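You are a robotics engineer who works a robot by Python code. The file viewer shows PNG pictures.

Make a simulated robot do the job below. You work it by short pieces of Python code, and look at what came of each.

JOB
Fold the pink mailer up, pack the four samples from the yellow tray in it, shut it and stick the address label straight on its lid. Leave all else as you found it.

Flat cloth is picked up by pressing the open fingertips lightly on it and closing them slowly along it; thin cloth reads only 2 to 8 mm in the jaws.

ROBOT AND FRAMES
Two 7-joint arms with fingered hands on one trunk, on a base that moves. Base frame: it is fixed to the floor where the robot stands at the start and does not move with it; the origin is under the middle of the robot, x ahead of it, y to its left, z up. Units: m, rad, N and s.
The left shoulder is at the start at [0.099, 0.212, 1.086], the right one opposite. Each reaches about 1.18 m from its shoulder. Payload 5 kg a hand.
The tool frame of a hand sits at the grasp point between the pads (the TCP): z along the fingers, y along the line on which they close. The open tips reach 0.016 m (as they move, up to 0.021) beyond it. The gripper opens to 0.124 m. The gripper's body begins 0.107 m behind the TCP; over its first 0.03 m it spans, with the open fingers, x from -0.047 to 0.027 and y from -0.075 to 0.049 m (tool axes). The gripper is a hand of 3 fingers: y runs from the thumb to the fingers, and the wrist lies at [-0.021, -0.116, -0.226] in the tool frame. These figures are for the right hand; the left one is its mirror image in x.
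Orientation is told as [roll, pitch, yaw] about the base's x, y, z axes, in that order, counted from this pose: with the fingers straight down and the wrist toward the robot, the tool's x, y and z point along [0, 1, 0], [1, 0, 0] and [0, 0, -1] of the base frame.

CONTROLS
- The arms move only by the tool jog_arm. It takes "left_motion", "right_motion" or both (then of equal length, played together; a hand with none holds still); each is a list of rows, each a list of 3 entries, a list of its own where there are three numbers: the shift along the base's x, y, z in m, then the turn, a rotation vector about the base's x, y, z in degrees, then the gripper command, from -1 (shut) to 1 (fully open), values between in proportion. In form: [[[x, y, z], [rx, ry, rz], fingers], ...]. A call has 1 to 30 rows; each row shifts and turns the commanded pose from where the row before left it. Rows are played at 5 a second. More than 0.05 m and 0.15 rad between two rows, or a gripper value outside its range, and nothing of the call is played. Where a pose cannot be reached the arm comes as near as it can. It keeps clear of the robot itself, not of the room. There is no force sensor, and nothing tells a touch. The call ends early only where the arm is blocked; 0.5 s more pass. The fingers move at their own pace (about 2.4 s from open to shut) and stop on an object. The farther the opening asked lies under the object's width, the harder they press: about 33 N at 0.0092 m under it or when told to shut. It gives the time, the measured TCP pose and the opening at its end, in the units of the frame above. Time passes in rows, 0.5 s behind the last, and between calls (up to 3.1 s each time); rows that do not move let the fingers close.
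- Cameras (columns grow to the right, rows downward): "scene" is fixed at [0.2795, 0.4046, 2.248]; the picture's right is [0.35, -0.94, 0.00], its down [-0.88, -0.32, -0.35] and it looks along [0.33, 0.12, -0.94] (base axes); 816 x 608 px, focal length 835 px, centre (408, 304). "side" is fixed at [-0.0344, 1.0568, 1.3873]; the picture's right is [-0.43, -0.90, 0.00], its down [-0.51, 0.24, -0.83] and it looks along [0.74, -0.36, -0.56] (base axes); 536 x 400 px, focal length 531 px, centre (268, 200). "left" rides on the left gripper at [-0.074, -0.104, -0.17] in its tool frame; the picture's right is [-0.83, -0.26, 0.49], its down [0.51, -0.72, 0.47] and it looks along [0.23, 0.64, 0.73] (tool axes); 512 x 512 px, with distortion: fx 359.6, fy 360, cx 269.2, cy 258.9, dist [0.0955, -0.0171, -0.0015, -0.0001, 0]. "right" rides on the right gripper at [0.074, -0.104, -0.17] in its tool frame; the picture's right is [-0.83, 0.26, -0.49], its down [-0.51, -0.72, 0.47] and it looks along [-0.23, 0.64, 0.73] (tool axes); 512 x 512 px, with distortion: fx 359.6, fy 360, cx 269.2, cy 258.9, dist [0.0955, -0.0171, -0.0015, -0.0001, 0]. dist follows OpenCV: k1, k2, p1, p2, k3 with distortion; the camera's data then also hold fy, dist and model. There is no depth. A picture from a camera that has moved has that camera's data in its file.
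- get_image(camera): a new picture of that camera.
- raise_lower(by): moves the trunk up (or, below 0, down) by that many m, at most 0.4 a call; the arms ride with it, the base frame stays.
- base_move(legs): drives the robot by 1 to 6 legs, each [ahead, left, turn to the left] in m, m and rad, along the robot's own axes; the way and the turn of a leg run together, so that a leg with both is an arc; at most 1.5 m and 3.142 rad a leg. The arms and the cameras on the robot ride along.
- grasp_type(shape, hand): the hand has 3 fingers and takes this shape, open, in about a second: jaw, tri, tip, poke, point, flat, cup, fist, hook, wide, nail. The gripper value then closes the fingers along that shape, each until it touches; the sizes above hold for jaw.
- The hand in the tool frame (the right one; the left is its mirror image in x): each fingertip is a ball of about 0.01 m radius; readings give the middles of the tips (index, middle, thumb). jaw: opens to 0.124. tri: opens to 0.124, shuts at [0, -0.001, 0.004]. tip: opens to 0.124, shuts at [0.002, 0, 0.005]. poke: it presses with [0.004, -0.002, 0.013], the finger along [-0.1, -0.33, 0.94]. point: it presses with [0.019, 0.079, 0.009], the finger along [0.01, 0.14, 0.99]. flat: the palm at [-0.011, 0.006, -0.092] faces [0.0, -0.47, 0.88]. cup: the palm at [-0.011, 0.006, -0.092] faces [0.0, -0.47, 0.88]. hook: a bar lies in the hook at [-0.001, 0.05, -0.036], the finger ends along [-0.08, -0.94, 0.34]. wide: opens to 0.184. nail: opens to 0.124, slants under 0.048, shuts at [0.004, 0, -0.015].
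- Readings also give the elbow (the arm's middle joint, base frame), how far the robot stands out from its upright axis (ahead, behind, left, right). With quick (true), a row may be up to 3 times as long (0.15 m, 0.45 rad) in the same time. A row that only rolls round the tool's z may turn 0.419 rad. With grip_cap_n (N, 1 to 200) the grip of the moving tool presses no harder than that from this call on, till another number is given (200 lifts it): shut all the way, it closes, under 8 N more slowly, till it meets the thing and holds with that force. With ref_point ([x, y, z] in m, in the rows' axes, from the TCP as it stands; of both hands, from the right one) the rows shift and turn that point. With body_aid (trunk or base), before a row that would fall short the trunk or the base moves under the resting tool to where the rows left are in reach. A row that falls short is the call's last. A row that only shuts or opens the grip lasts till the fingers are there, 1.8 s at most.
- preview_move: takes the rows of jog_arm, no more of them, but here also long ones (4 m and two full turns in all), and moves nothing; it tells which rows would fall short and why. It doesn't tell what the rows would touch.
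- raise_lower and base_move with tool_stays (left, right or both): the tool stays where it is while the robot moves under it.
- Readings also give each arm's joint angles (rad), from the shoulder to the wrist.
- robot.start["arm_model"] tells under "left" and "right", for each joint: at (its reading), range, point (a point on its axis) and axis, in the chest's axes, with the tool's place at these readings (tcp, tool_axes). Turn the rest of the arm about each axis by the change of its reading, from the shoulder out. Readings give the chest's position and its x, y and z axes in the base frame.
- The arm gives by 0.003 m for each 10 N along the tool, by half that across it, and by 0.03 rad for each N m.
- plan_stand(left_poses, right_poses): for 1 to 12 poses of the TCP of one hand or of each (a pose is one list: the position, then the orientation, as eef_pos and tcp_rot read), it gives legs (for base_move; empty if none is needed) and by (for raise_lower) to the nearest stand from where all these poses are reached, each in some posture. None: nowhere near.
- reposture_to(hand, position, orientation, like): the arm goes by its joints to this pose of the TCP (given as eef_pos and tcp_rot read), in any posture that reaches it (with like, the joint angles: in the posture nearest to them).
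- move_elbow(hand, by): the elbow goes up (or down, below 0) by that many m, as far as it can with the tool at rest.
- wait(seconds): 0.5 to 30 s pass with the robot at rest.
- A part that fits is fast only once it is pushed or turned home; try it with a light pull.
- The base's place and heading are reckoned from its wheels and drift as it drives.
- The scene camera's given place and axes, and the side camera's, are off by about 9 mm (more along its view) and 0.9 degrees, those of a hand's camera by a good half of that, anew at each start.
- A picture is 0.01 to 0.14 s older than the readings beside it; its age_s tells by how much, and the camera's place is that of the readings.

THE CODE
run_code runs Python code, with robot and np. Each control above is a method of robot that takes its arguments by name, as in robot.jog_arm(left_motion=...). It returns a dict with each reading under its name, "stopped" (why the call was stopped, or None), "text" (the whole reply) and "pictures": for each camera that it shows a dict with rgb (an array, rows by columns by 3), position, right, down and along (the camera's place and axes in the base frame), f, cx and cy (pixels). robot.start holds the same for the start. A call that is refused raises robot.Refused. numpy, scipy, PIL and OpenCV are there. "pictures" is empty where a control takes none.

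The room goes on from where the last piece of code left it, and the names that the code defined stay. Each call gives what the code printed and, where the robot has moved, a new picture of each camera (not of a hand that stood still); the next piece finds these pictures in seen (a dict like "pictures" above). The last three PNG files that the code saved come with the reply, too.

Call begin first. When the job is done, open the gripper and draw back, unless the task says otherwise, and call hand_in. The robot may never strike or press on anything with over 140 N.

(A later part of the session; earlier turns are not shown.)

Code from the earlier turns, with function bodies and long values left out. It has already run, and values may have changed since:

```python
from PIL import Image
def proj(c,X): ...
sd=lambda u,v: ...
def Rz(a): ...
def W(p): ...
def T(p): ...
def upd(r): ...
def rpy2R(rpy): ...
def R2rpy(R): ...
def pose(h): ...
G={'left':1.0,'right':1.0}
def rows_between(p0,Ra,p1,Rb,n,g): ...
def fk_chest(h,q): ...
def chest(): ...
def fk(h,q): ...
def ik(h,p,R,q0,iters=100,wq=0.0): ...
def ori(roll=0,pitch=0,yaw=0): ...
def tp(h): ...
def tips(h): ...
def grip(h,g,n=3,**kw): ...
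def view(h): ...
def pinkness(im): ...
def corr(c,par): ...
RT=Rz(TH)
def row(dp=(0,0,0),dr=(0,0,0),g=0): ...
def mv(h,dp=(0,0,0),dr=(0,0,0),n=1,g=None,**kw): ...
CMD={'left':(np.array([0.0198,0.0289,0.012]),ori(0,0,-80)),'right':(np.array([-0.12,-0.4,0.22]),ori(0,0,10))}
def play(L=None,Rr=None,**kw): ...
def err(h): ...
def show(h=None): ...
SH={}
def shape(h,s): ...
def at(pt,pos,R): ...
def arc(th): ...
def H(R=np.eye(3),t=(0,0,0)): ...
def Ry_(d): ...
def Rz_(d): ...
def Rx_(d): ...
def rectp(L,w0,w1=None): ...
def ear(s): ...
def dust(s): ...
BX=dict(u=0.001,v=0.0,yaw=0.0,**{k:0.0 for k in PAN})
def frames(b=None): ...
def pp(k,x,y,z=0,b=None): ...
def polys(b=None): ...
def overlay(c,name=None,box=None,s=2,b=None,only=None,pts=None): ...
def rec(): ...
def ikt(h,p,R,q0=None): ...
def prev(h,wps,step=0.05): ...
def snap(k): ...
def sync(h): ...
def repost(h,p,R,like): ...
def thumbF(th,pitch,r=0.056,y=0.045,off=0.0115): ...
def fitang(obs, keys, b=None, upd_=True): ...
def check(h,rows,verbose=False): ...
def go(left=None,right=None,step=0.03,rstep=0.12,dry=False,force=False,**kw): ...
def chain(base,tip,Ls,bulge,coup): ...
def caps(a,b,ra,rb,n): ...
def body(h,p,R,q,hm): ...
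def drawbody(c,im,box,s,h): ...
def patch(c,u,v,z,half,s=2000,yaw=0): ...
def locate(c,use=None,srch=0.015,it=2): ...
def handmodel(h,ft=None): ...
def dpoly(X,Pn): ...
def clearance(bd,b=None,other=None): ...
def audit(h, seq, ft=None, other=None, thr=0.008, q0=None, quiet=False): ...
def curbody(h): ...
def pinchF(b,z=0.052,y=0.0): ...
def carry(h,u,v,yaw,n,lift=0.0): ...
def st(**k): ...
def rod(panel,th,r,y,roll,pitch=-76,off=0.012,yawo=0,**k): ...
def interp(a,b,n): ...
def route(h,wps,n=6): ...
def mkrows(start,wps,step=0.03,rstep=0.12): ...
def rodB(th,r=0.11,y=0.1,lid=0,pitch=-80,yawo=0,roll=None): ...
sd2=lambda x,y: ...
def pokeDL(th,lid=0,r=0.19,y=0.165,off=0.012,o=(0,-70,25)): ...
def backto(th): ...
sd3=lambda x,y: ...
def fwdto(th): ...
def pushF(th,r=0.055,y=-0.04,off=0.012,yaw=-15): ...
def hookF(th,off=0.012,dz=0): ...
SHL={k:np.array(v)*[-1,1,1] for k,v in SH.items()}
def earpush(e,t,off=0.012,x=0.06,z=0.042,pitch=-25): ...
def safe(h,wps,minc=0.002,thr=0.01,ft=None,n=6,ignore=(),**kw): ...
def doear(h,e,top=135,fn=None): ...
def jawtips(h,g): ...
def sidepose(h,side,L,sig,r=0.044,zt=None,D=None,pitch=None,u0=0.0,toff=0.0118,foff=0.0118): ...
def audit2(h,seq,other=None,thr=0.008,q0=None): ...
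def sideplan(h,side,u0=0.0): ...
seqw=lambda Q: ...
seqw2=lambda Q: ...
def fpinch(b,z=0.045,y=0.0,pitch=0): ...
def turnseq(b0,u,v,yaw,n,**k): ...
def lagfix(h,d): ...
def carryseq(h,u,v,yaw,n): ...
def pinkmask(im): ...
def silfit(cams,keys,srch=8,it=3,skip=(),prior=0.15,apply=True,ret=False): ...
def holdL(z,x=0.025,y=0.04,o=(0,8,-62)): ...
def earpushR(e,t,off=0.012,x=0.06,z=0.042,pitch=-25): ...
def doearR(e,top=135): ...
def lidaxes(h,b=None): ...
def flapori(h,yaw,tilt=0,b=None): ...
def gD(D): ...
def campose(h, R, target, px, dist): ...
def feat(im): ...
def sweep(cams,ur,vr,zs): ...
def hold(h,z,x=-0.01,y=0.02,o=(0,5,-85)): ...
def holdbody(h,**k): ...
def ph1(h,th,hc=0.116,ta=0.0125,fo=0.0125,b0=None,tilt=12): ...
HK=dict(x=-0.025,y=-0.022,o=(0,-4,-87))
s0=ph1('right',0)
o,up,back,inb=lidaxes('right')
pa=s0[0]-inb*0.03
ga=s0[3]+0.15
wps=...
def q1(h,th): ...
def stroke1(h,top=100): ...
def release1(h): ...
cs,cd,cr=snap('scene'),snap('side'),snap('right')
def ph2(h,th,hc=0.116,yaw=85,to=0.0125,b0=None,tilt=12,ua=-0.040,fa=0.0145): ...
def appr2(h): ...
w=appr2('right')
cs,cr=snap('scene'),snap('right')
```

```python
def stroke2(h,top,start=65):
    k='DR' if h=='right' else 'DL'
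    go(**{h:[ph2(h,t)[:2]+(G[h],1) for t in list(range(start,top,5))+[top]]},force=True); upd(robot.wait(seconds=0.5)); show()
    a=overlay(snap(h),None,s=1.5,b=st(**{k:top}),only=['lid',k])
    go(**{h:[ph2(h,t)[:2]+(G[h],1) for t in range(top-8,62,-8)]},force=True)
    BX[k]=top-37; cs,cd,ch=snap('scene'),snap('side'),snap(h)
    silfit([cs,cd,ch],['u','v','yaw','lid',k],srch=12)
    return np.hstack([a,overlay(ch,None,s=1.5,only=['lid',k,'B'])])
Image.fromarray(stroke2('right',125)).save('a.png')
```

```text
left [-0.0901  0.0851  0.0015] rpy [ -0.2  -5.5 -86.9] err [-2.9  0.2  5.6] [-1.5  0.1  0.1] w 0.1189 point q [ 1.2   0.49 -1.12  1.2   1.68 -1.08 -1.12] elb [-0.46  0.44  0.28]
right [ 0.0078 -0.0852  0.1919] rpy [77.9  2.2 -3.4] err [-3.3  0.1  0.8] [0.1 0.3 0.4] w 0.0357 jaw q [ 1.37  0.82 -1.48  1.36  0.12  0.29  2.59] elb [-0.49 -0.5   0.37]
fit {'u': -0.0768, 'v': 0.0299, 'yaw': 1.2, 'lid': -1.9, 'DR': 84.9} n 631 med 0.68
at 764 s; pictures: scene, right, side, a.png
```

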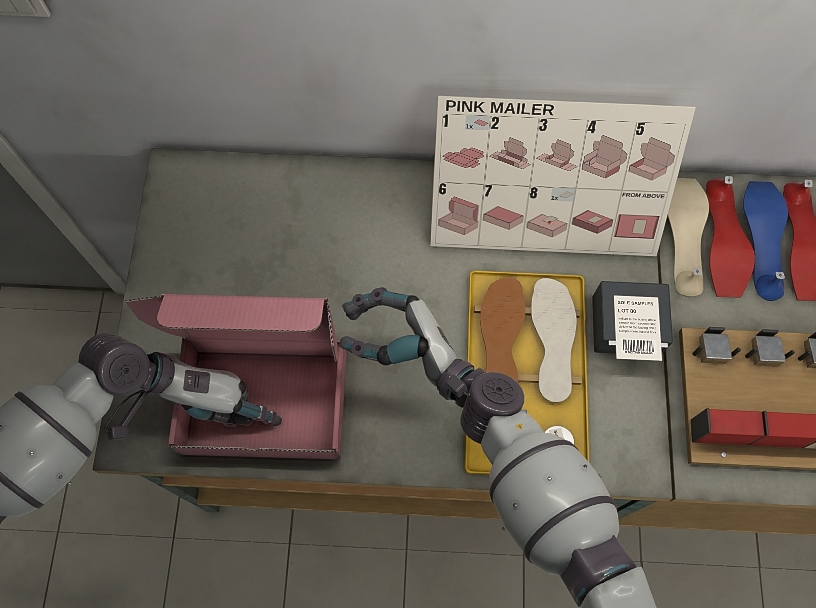

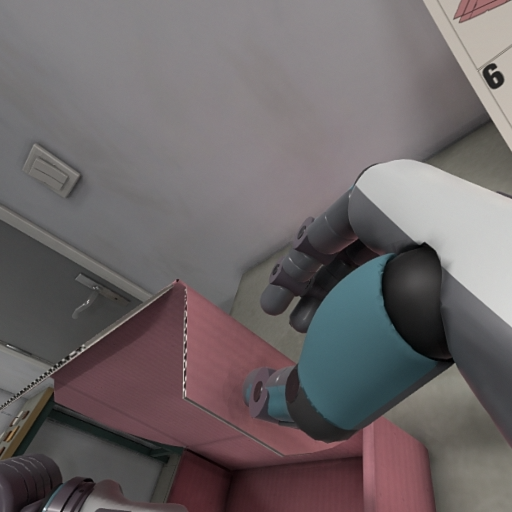

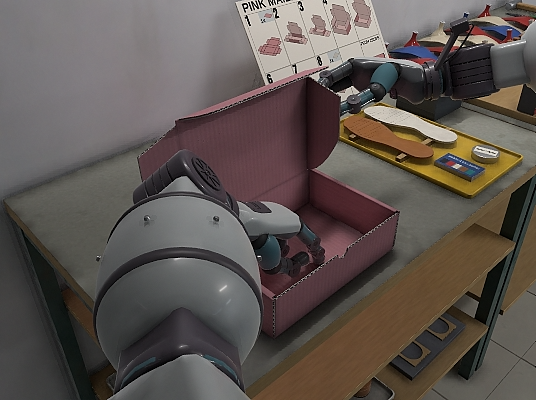

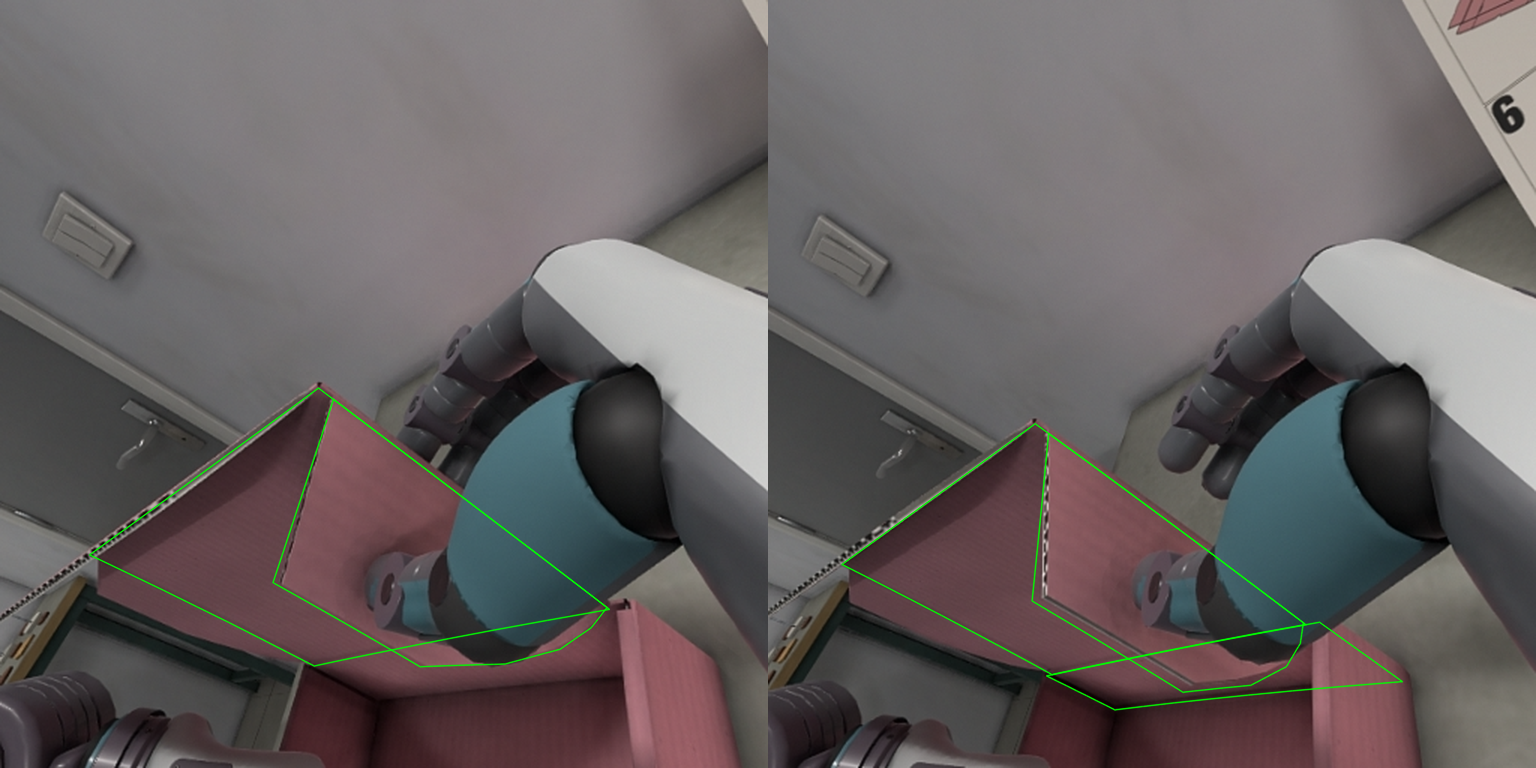

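```python
def flapview(h,angs=(80,90)):
    k='DR' if h=='right' else 'DL'; cs,ch=snap('scene'),snap(h); out=[]
    for c,w in ((cs,35),(ch,90)):
        q=proj(c,W(pp(k,0.04,(0.15 if k=='DR' else -0.15))[None]))[0]; bx=(int(q[0])-w,int(q[1])-w,int(q[0])+w,int(q[1])+w)
        out.append(overlay(c,None,bx,400/w,only=[],pts=[pp(k,0.064,(0.151 if k=='DR' else -0.151),0,st(**{k:a})) for a in angs]+[pp(k,0,(0.172 if k=='DR' else -0.172)),pp('tuck',0.05,(-0.119 if k=='DR' else 0.119))]))
    return np.hstack(out)
Image.fromarray(flapview('right',(70,80,90))).save('a.png')
```

```text
at 764 s; pictures: a.png
```

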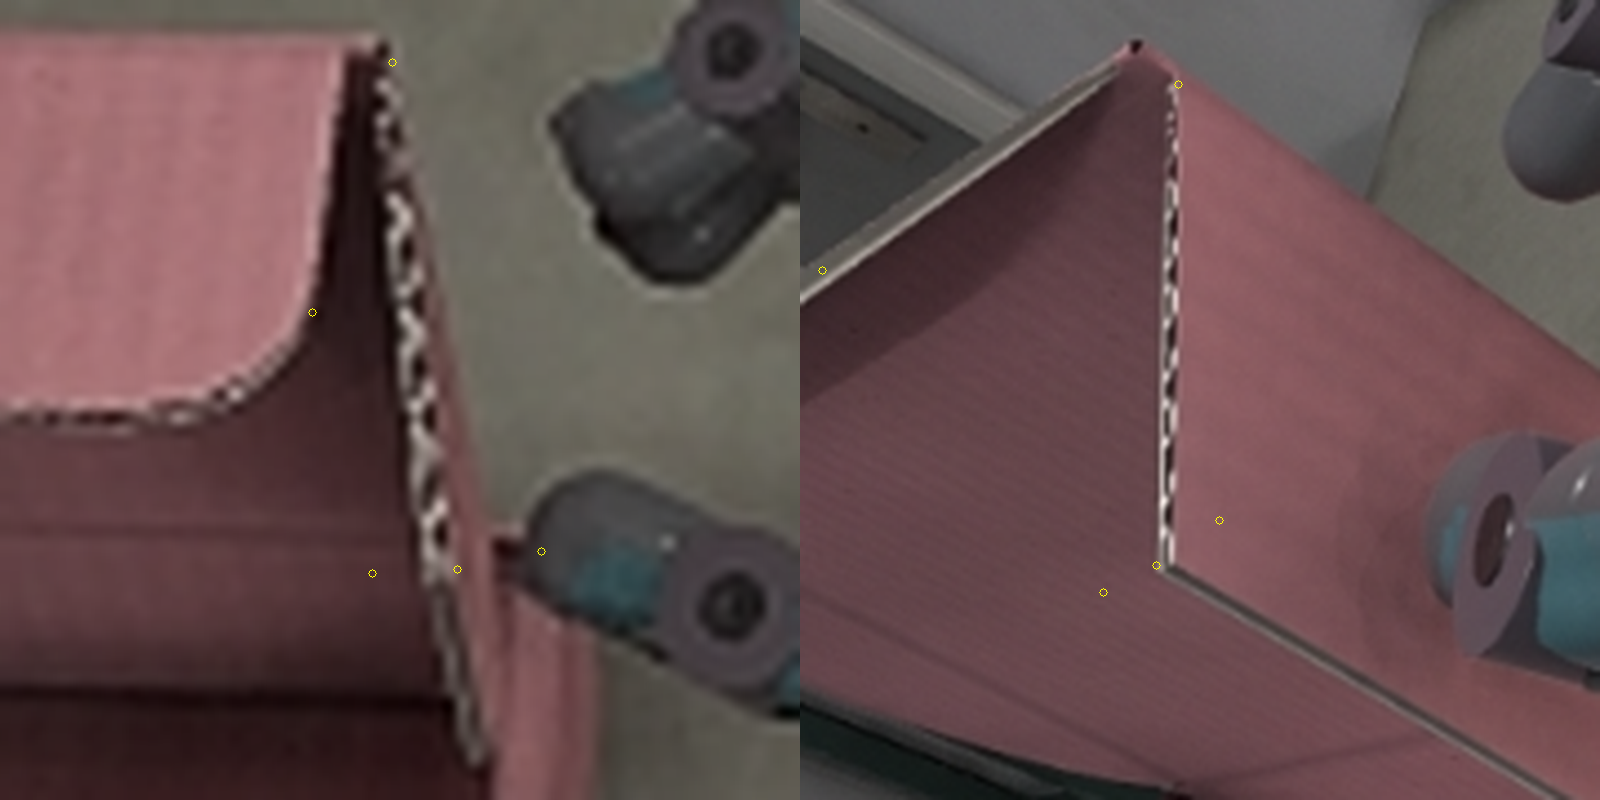

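```python
a=stroke2('right',135,start=75)
Image.fromarray(flapview('right',(80,90,100))).save('a.png')
```

```text
left [-0.0896  0.0852  0.0016] rpy [ -0.2  -5.4 -86.8] err [-2.4  0.2  5.7] [-1.5  0.1  0.2] w 0.0 point q [ 1.2   0.49 -1.12  1.2   1.68 -1.08 -1.12] elb [-0.45  0.44  0.28]
right [ 0.0132 -0.0766  0.1907] rpy [77.8  3.8 -3.6] err [-0.9 -0.4 -0.6] [0.1 0.2 0.2] w 0.0335 jaw q [ 1.4   0.81 -1.53  1.36  0.13  0.28  2.63] elb [-0.48 -0.5   0.38]
fit {'u': -0.0768, 'v': 0.0297, 'yaw': 1.2, 'lid': -2.5, 'DR': 93.9} n 652 med 0.65
at 770 s; pictures: scene, right, left, side, a.png
```

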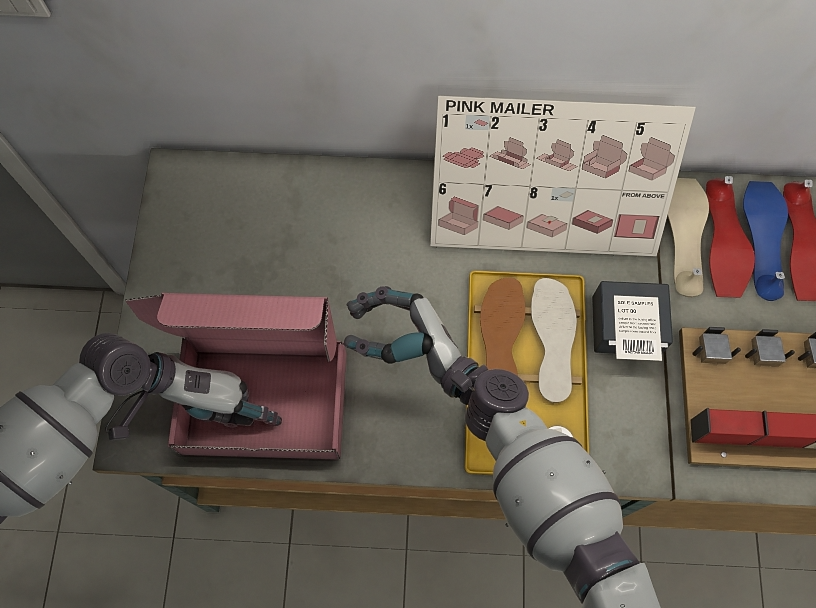

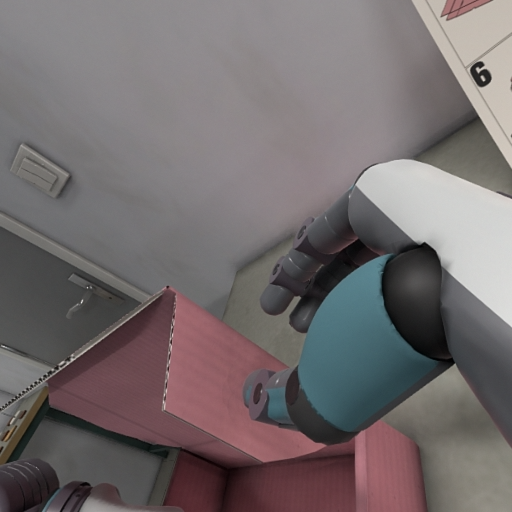

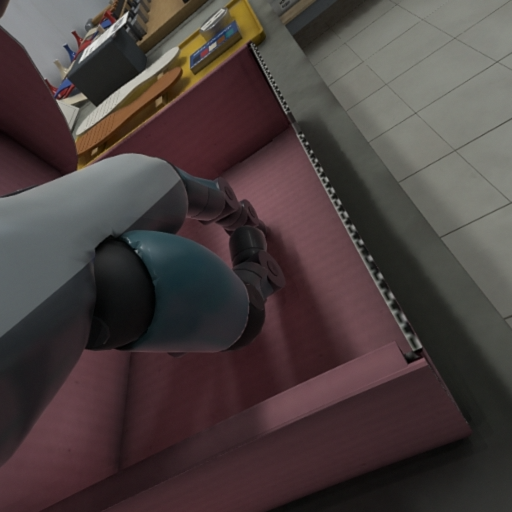

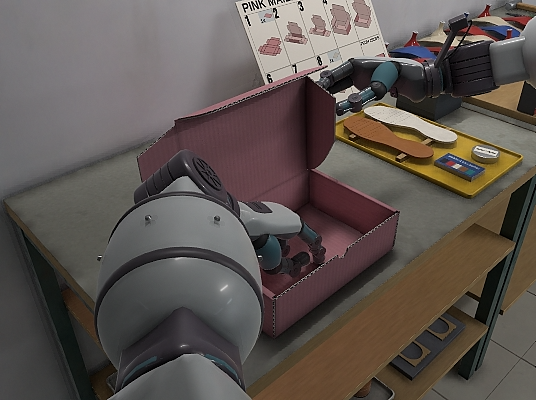

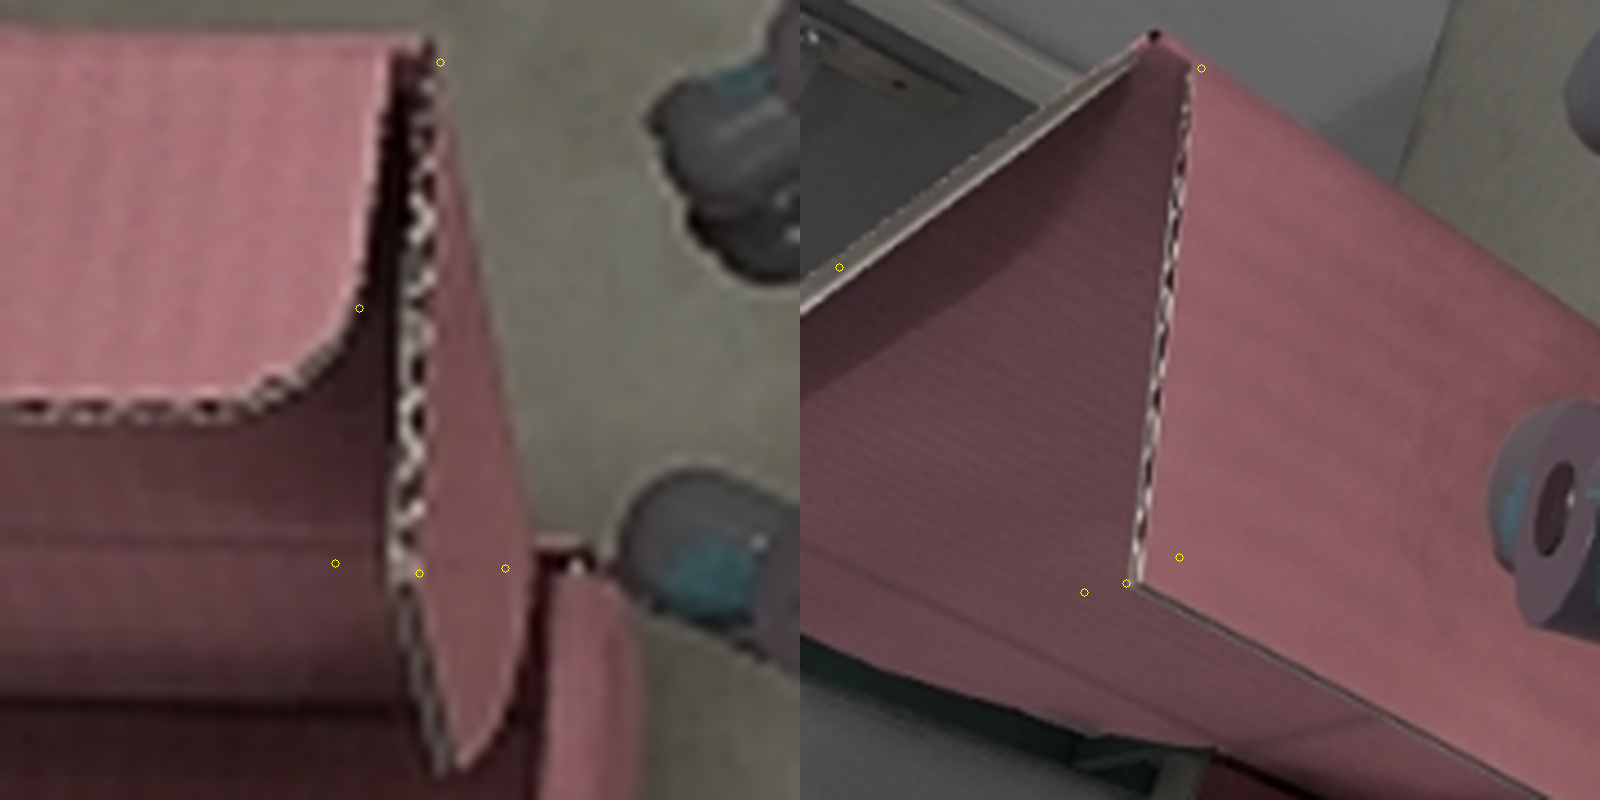

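```python
BX['DR']=90
safe('left',[hold('left',0.06,**HK)+(1,),hold('left',0.1,**{**HK,'x':-0.04})+(1,),(np.array([-0.17,0.30,0.19]),ori(0,-4,-60),1)],ft=SHL['point'],thr=0.02,ignore=('base','table'))
p,R=CMD['right']
safe('right',[(p+[-0.02,-0.07,0],R,G['right']),(np.array([-0.14,-0.24,0.18]),ori(0,-4,70),G['right'])],thr=0.02,force=True)
shape('right','point'); shape('left','jaw')
safe('right',[hold('right',0.1,**{**HK,'x':-0.045})+(1,),hold('right',0.06,**HK)+(1,),hold('right',0.02,**HK)+(1,)],ft=SH['point'],thr=0.02)
go(right=[hold('right',0.0115,**HK)+(1,2),hold('right',0.001,**HK)+(1,3)]); upd(robot.wait(seconds=0.5)); show()
s0=ph1('left',0); o,up,back,inb=lidaxes('left')
pa=s0[0]-inb*0.03; ga=s0[3]+0.15
wps=[(np.array([-0.14,0.30,0.2]),ori(0,-15,0),ga),(np.array([-0.12,0.27,0.2]),s0[1],ga),(pa-back*0.05,s0[1],ga),(pa,s0[1],ga)]
audit('left',route('left',wps),ft=jawtips('left',ga),other=curbody('right'),thr=0.02)
prev('left',wps)
```

```text
left ikerr 0.000 margin (0.73, 17, 4) q [ 1.21  1.07 -1.    1.79  1.63 -1.   -0.53] indextip-base -2@0; indextip-table 1@0; thumb-Li 17@0; thumb-Ls 17@0; index-base 20@0
right ikerr 0.000 margin (0.37, 0, 7) q [ 1.9   1.05 -1.93  1.65 -0.96  0.75  2.18] 
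right ikerr 0.000 margin (0.66, 0, 3) q [ 1.6   0.56 -1.82  1.23 -0.89  0.77  1.88] wrist-DR -9@17; indextip-base 6@17; indextip-table 9@17; palm-DR 10@16
Traceback (most recent call last):
  File "code126", line 6, in <module>
    safe('right',[hold('right',0.1,**{**HK,'x':-0.045})+(1,),hold('right',0.06,**HK)+(1,),hold('right',0.02,**HK)+(1,)],ft=SH['point'],thr=0.02)
    ~~~~^^^^^^^^^^^^^^^^^^^^^^^^^^^^^^^^^^^^^^^^^^^^^^^^^^^^^^^^^^^^^^^^^^^^^^^^^^^^^^^^^^^^^^^^^^^^^^^^^^^^^^^^^^^^^^^^^^^^^^^^^^^^^^^^^^^^^^^^
  File "code71", line 7, in safe
    if bad: raise RuntimeError('collision predicted %s'%bad)
            ^^^^^^^^^^^^^^^^^^^^^^^^^^^^^^^^^^^^^^^^^^^^^^^^
RuntimeError: collision predicted [('wrist', 'DR')]
at 781 s; pictures: scene, right, left, side
```

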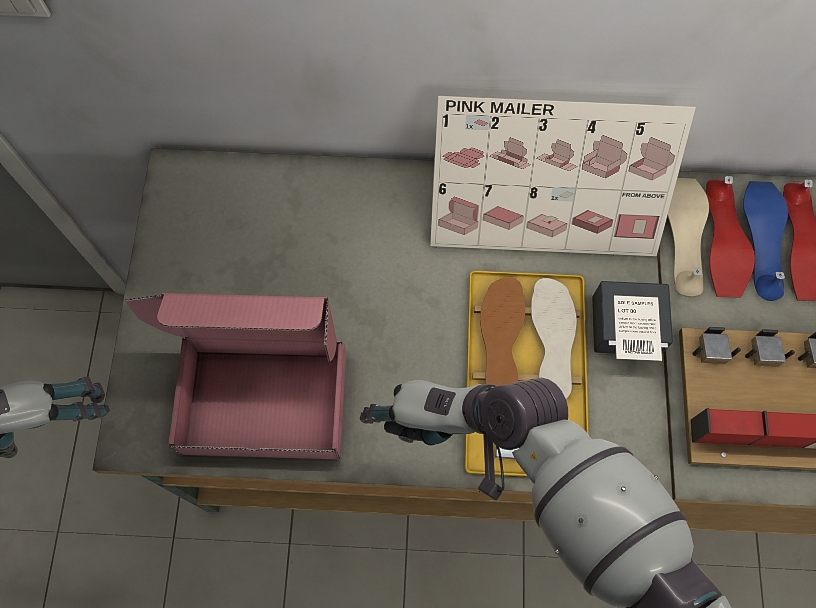

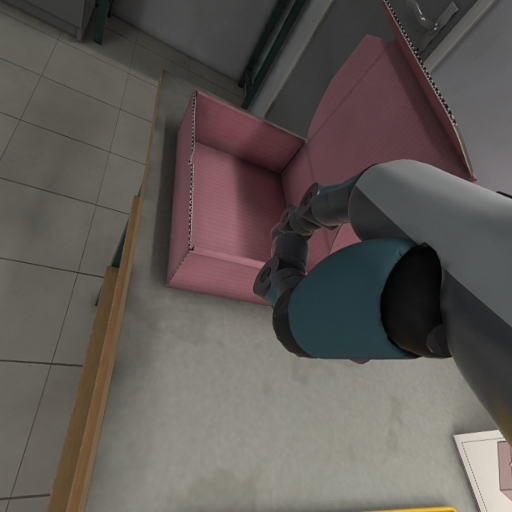

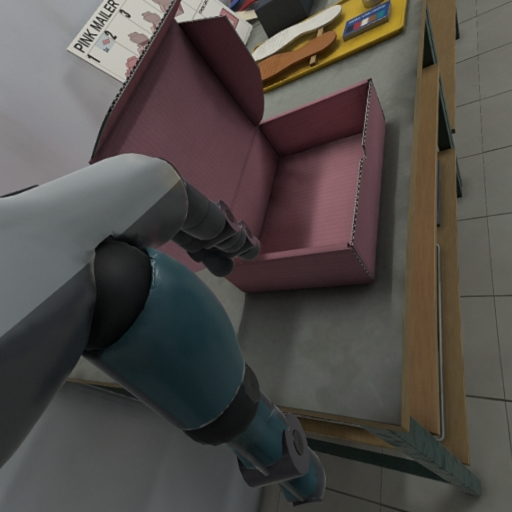

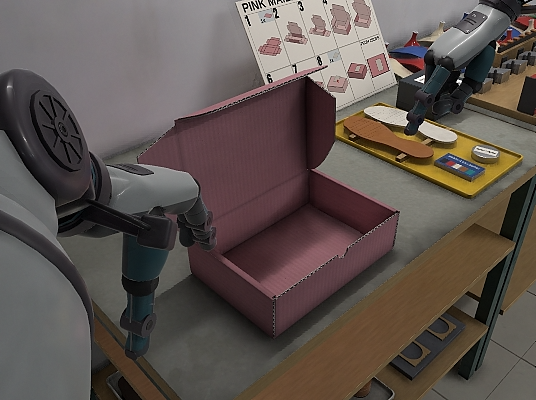

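```python
cs,cd,cr,cl=snap('scene'),snap('side'),snap('right'),snap('left')
silfit([cs,cd,cr,cl],['u','v','yaw','lid','tuck'])
q=np.array([0.8,0.45,-0.7,1.7,-0.6,-1.1,2.6]); LB=[]
for th in (40,55,68,80,100):
    s=ph1('left',th); q,_=ik('left',W(s[0]),RT@s[1],np.array(q),60); LB.append(body('left',s[0],s[1],q,handmodel('left',jawtips('left',s[3]))))
hmR=handmodel('right',SH['point']); res=[]
for x in (-0.05,-0.04,-0.03):
  for y in (-0.025,-0.01):
    for pit in (-10,-3):
      for yw in (-75,-85):
       for ro in (-6,0,6):
        p,R=hold('right',0.0115,x=x,y=y,o=(ro,pit,yw)); bd=body('right',p,R,None,hmR)
        cl_=clearance(bd); m1=min(v for k,v in cl_.items() if k[0]!='indextip' and k[1] not in('table',))
        m2=min((np.linalg.norm(bd[1][:,None]-o[1][None],axis=2)-o[2][None]-bd[2][:,None]).min() for o in LB)
        res.append((round(min(m1,m2*0.6),4),round(m1,3),round(m2,3),x,y,ro,pit,yw))
res.sort(reverse=True); print(*res[:6],sep='\n')
```

```text
fit {'u': -0.0758, 'v': 0.0304, 'yaw': 1.2, 'lid': -2.2, 'tuck': 71.0} n 1070 med 0.77
(np.float64(0.0127), np.float64(0.018), np.float64(0.021), -0.05, -0.025, 0, -3, -85)
(np.float64(0.0127), np.float64(0.013), np.float64(0.026), -0.03, -0.01, 0, -3, -75)
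(np.float64(0.0115), np.float64(0.012), np.float64(0.03), -0.03, -0.01, 6, -3, -85)
(np.float64(0.0115), np.float64(0.012), np.float64(0.024), -0.04, -0.01, 6, -3, -85)
(np.float64(0.0114), np.float64(0.016), np.float64(0.019), -0.03, -0.025, 6, -3, -85)
(np.float64(0.0109), np.float64(0.011), np.float64(0.038), -0.04, -0.01, 0, -3, -85)
at 781 s; pictures: none, as the robot has not moved
```

```python
HR=dict(x=-0.045,y=-0.018,o=(0,-3,-86))
safe('right',[hold('right',0.1,**{**HR,'x':-0.05})+(1,),hold('right',0.06,**HR)+(1,),hold('right',0.02,**HR)+(1,)],ft=SH['point'],thr=0.02)
go(right=[hold('right',0.0115,**HR)+(1,2),hold('right',0.001,**HR)+(1,3)]); upd(robot.wait(seconds=0.5)); show()
s0=ph1('left',0); o,up,back,inb=lidaxes('left')
pa=s0[0]-inb*0.03; ga=s0[3]+0.15
wps=[(np.array([-0.14,0.30,0.2]),ori(0,-15,0),ga),(np.array([-0.12,0.27,0.2]),s0[1],ga),(pa-back*0.05,s0[1],ga),(pa,s0[1],ga)]
q,_,_,_=audit('left',route('left',wps),ft=jawtips('left',ga),other=curbody('right'),thr=0.02)
audit('left',[ph1('left',t)[:3] for t in range(0,101,10)],ft=jawtips('left',0.2),other=curbody('right'),thr=0.01,q0=q)
prev('left',wps+[q1('left',t) for t in (0,40,70,100)])
```

```text
right ikerr 0.000 margin (0.66, 0, 3) q [ 1.62  0.59 -1.86  1.32 -0.93  0.72  1.95] indextip-base 6@17; indextip-table 9@17; wrist-DR 13@17
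left [-0.173   0.3038  0.1924] rpy [  0.  -4. -60.] err [-3.   3.8  2.4] [ 0.  0. -0.] w 0.1238 jaw q [ 1.22  1.08 -1.    1.79  1.64 -1.   -0.53] elb [-0.6   0.65  0.39]
right [-0.1078 -0.0283  0.0021] rpy [ 0.4 -4.4 86.8] err [-1.5  2.   5.6] [ 1.4  0.3 -0.4] w 0.0 point q [ 1.58  0.59 -1.83  1.3  -0.92  0.72  1.92] elb [-0.4  -0.41  0.41]
left ikerr 0.000 margin (0.37, 8, 4) q [ 0.75  0.39 -0.64  1.71 -0.56 -1.17  2.55] thumbtip-DL 4@23; thumbtip-lid 4@23; indextip-DL 16@21; middletip-DL 17@22
left ikerr 0.000 margin (0.28, 7, 6) q [ 0.78  0.1  -0.73  1.61 -0.91 -1.57  2.62] index-DL -6@6; indextip-DL -4@0; middletip-DL -2@7; thumbtip-lid 2@4; middle-DL 3@6
every row is in reach
at 786 s; pictures: scene, right, side
```

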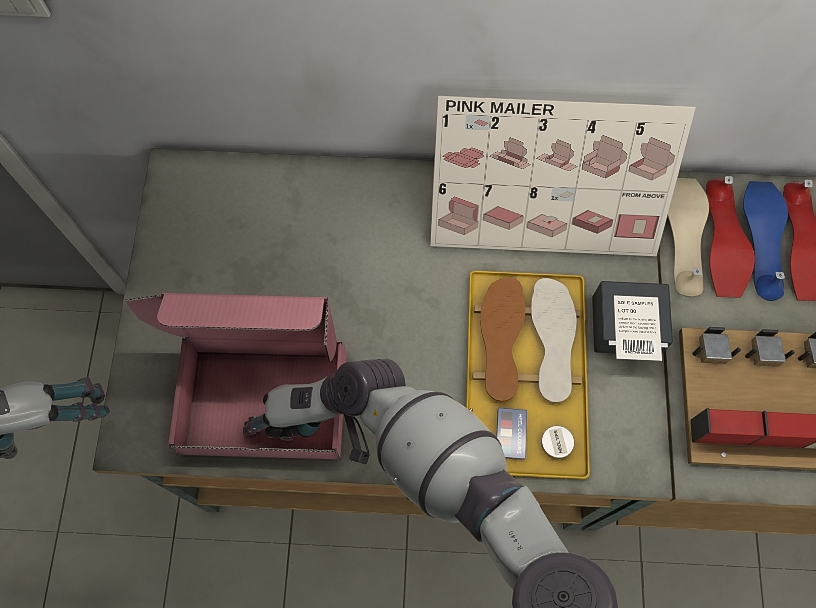

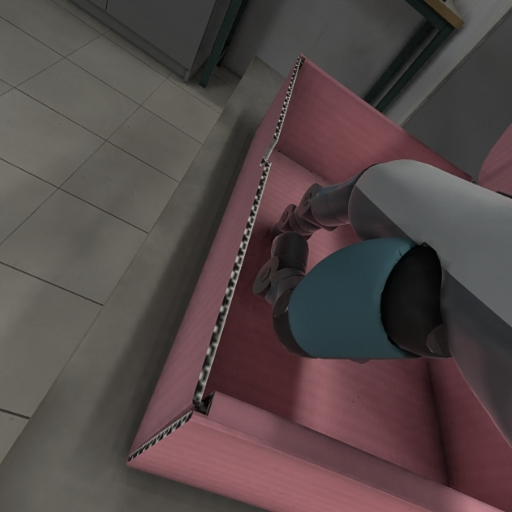

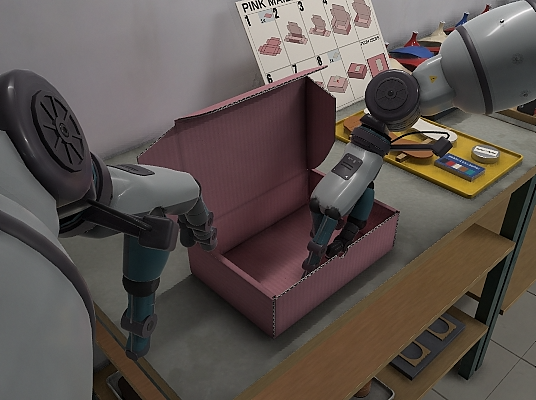

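```python
go(left=wps[:3],force=True); show('left')
cs,cl=snap('scene'),snap('left')
bb=silfit([cs,cl],['u','v','yaw','lid'],apply=False,ret=True)
assert abs(bb['v']-BX['v'])<0.005 and abs(bb['u']-BX['u'])<0.005
a=stroke1('left'); release1('left'); BX['DL']=60
cs,cd,cl=snap('scene'),snap('side'),snap('left')
silfit([cs,cd,cl],['u','v','yaw','lid','DL'],srch=12)
Image.fromarray(a).save('a.png')
Image.fromarray(np.hstack([overlay(cs,None,(100,260,400,560),3),overlay(cl,None,s=900/512)])).save('b.png')
```

```text
left [-0.0355  0.2032  0.1949] rpy [-74.    1.1  74.4] err [-3.2  0.6  0.6] [0.1 0.2 0.1] w 0.0755 jaw q [ 0.65  0.39 -0.6   1.86 -0.6  -1.21  2.5 ] elb [-0.62  0.41  0.11]
fit {'u': -0.0763, 'v': 0.0304, 'yaw': 1.2, 'lid': -2.3} n 344 med 0.61
left [-0.0051  0.1557  0.1936] rpy [-74.2  -1.  103.5] err [-1.3  1.8  1.2] [ 0.1  0.  -0.2] w 0.0721 jaw q [ 0.81  0.05 -0.65  1.49 -1.   -1.64  2.65] elb [-0.54  0.25  0.12]
right [-0.1079 -0.0288  0.0041] rpy [ 0.3 -4.4 86.5] err [-1.6  1.5  7.6] [ 1.4  0.3 -0.7] w 0.0 point q [ 1.58  0.59 -1.83  1.3  -0.92  0.72  1.92] elb [-0.4  -0.42  0.41]
left [-0.0251  0.1106  0.1948] rpy [-74.1  -0.1  93.1] err [-0.7  0.2  0.9] [-0.  0. -0.] w 0.0792 jaw q [ 0.76  0.08 -0.7   1.61 -0.93 -1.55  2.6 ] elb [-0.56  0.26  0.11]
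right [-0.108  -0.0287  0.0039] rpy [ 0.5 -4.3 86.7] err [-1.6  1.6  7.4] [ 1.3  0.4 -0.5] w 0.119 point q [ 1.58  0.59 -1.83  1.3  -0.92  0.72  1.92] elb [-0.4  -0.42  0.41]
fit {'u': -0.0759, 'v': 0.0288, 'yaw': 0.7, 'lid': -0.8, 'DL': 61.2} n 593 med 0.76
at 803 s; pictures: scene, right, left, side, a.png, b.png
```

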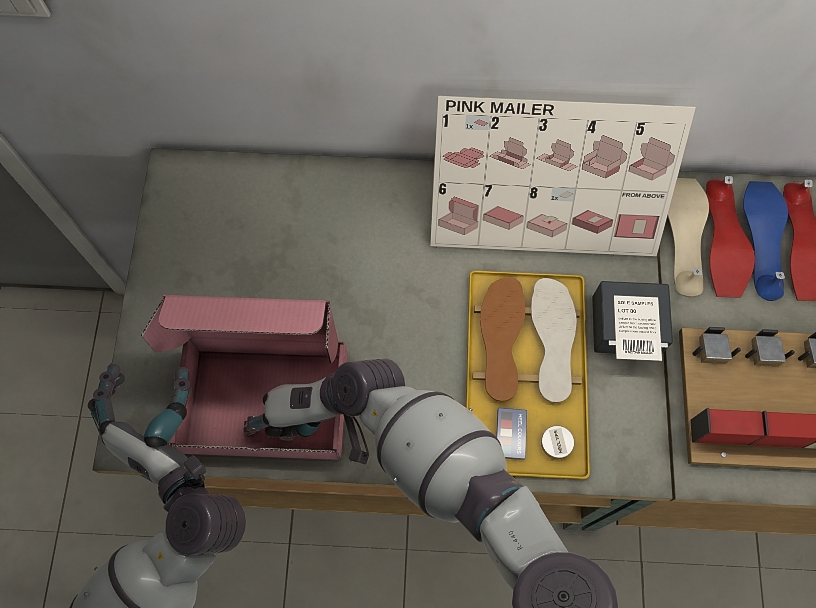

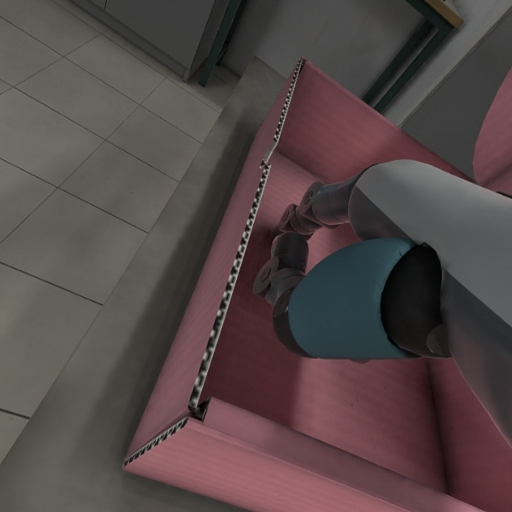

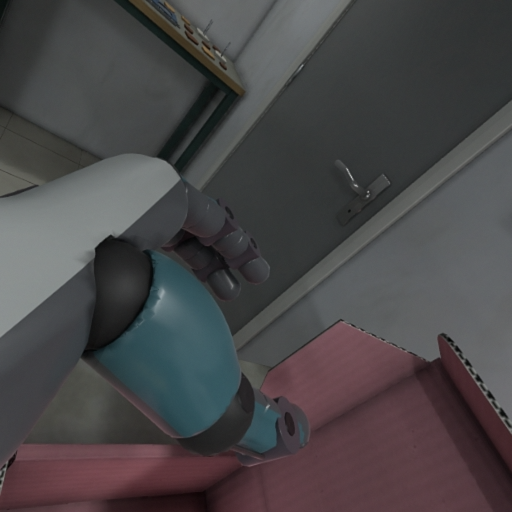

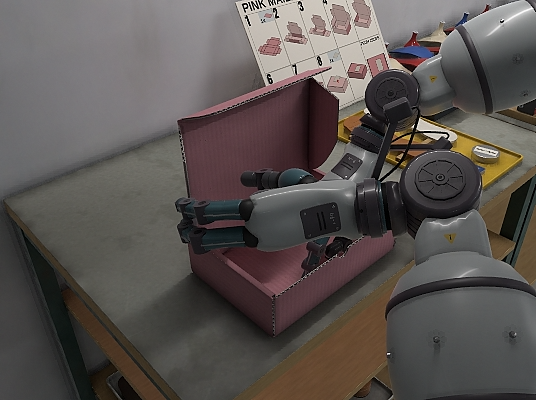

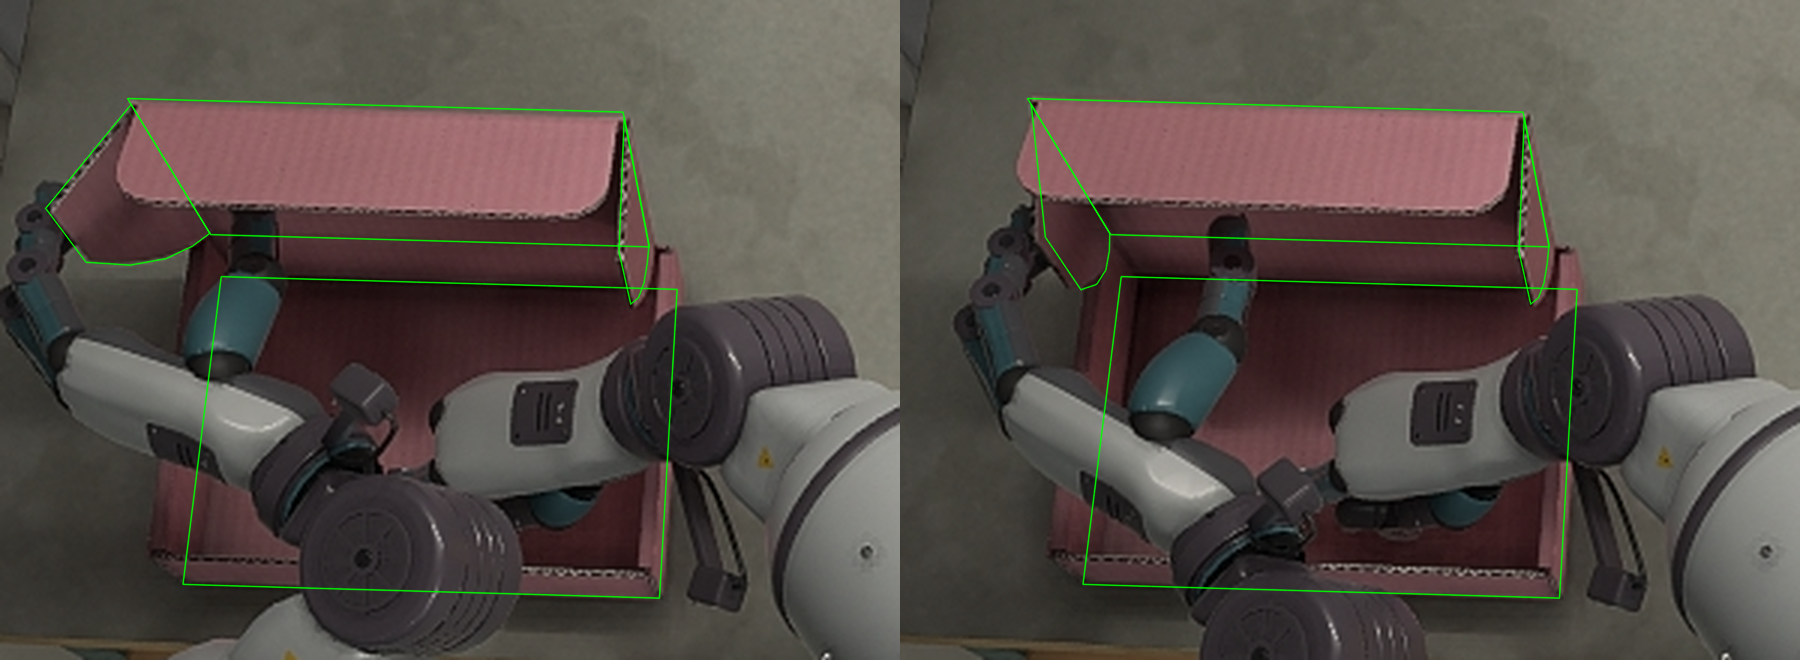

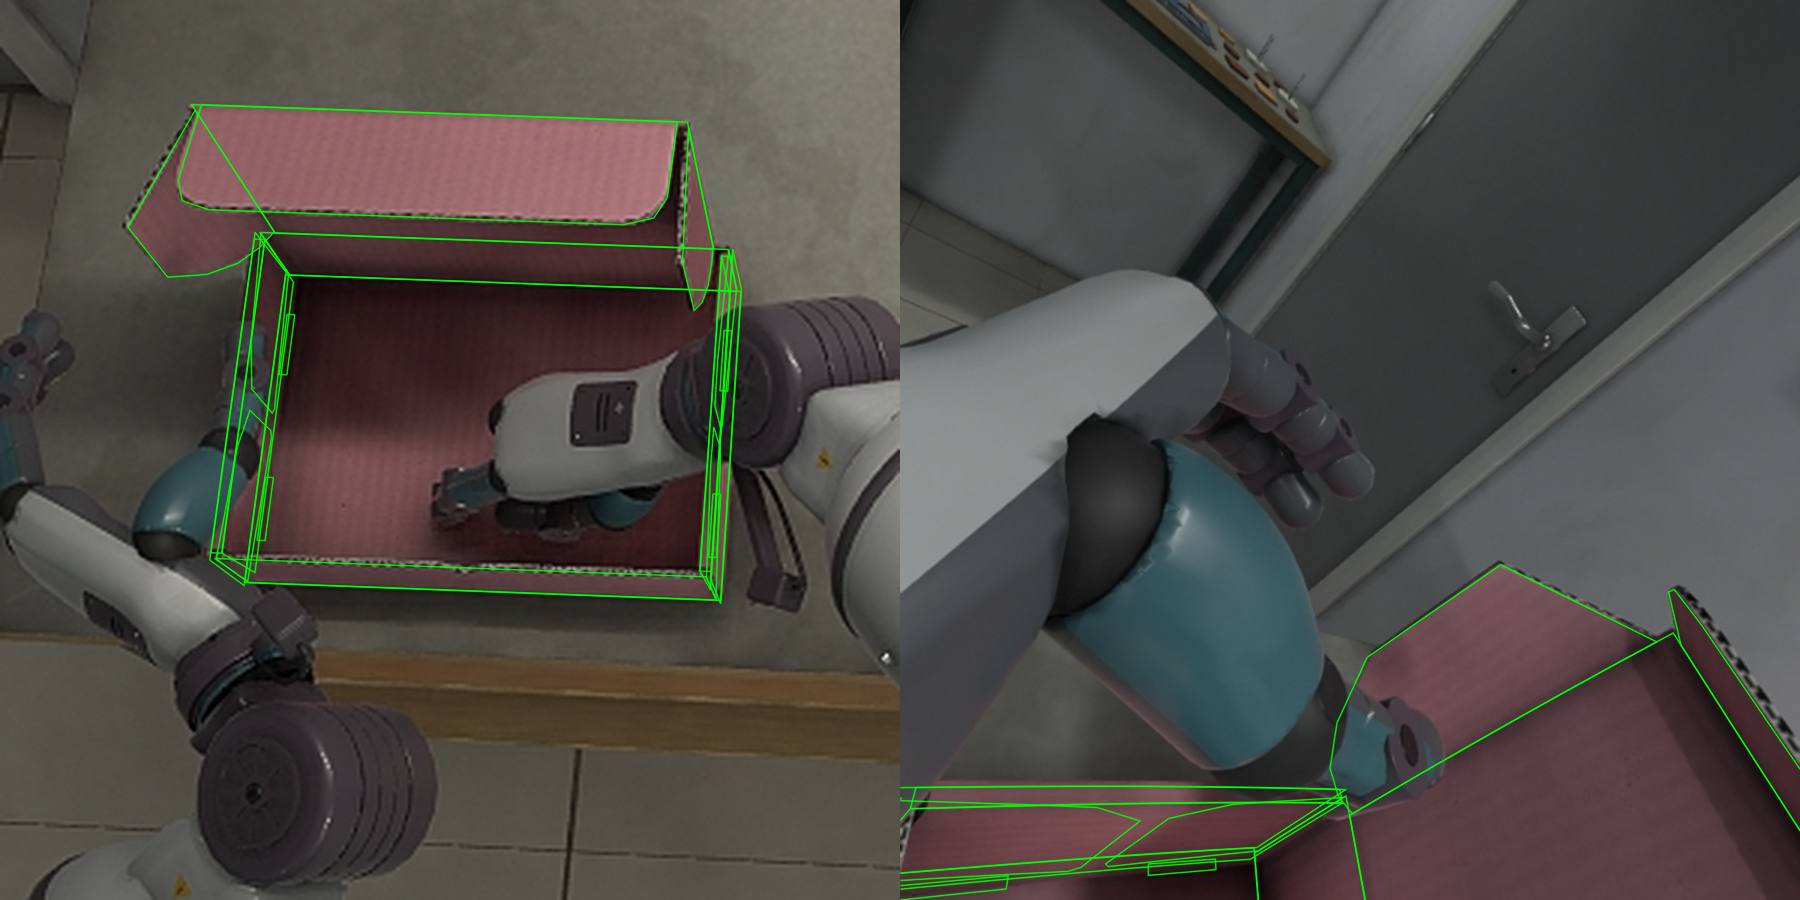

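```python
w=appr2('left')
safe('left',w,ft=jawtips('left',0.0),ignore=('DL',),force=True); show('left')
a=stroke2('left',133)
Image.fromarray(a).save('b.png')
Image.fromarray(flapview('left',(80,90,100))).save('a.png')
```

```text
left ikerr 0.000 margin (0.47, 5, 7) q [ 1.47  0.86 -1.63  1.33  0.34  0.36  2.45] thumbtip-DL 5@17
left [0.0052 0.2065 0.1939] rpy [-77.6   2.2   5.9] err [-3.2 -1.   2.7] [ 0.2 -0.3  0.2] w 0.0349 jaw q [ 1.46  0.87 -1.62  1.35  0.33  0.35  2.45] elb [-0.5   0.59  0.39]
left [0.0083 0.1424 0.1924] rpy [-77.7   2.    5.9] err [-0.9  2.5  1.2] [ 0.1 -0.5  0.2] w 0.0357 jaw q [ 1.43  0.8  -1.57  1.39  0.35  0.24  2.4 ] elb [-0.49  0.56  0.37]
right [-0.1081 -0.0284  0.0038] rpy [ 0.5 -4.4 86.6] err [-1.8  1.9  7.3] [ 1.4  0.4 -0.6] w 0.119 point q [ 1.59  0.59 -1.83  1.3  -0.92  0.72  1.93] elb [-0.4  -0.42  0.41]
fit {'u': -0.0757, 'v': 0.0304, 'yaw': 0.7, 'lid': -2.2, 'DL': 87.5} n 731 med 0.72
at 813 s; pictures: scene, right, left, side, b.png, a.png
```

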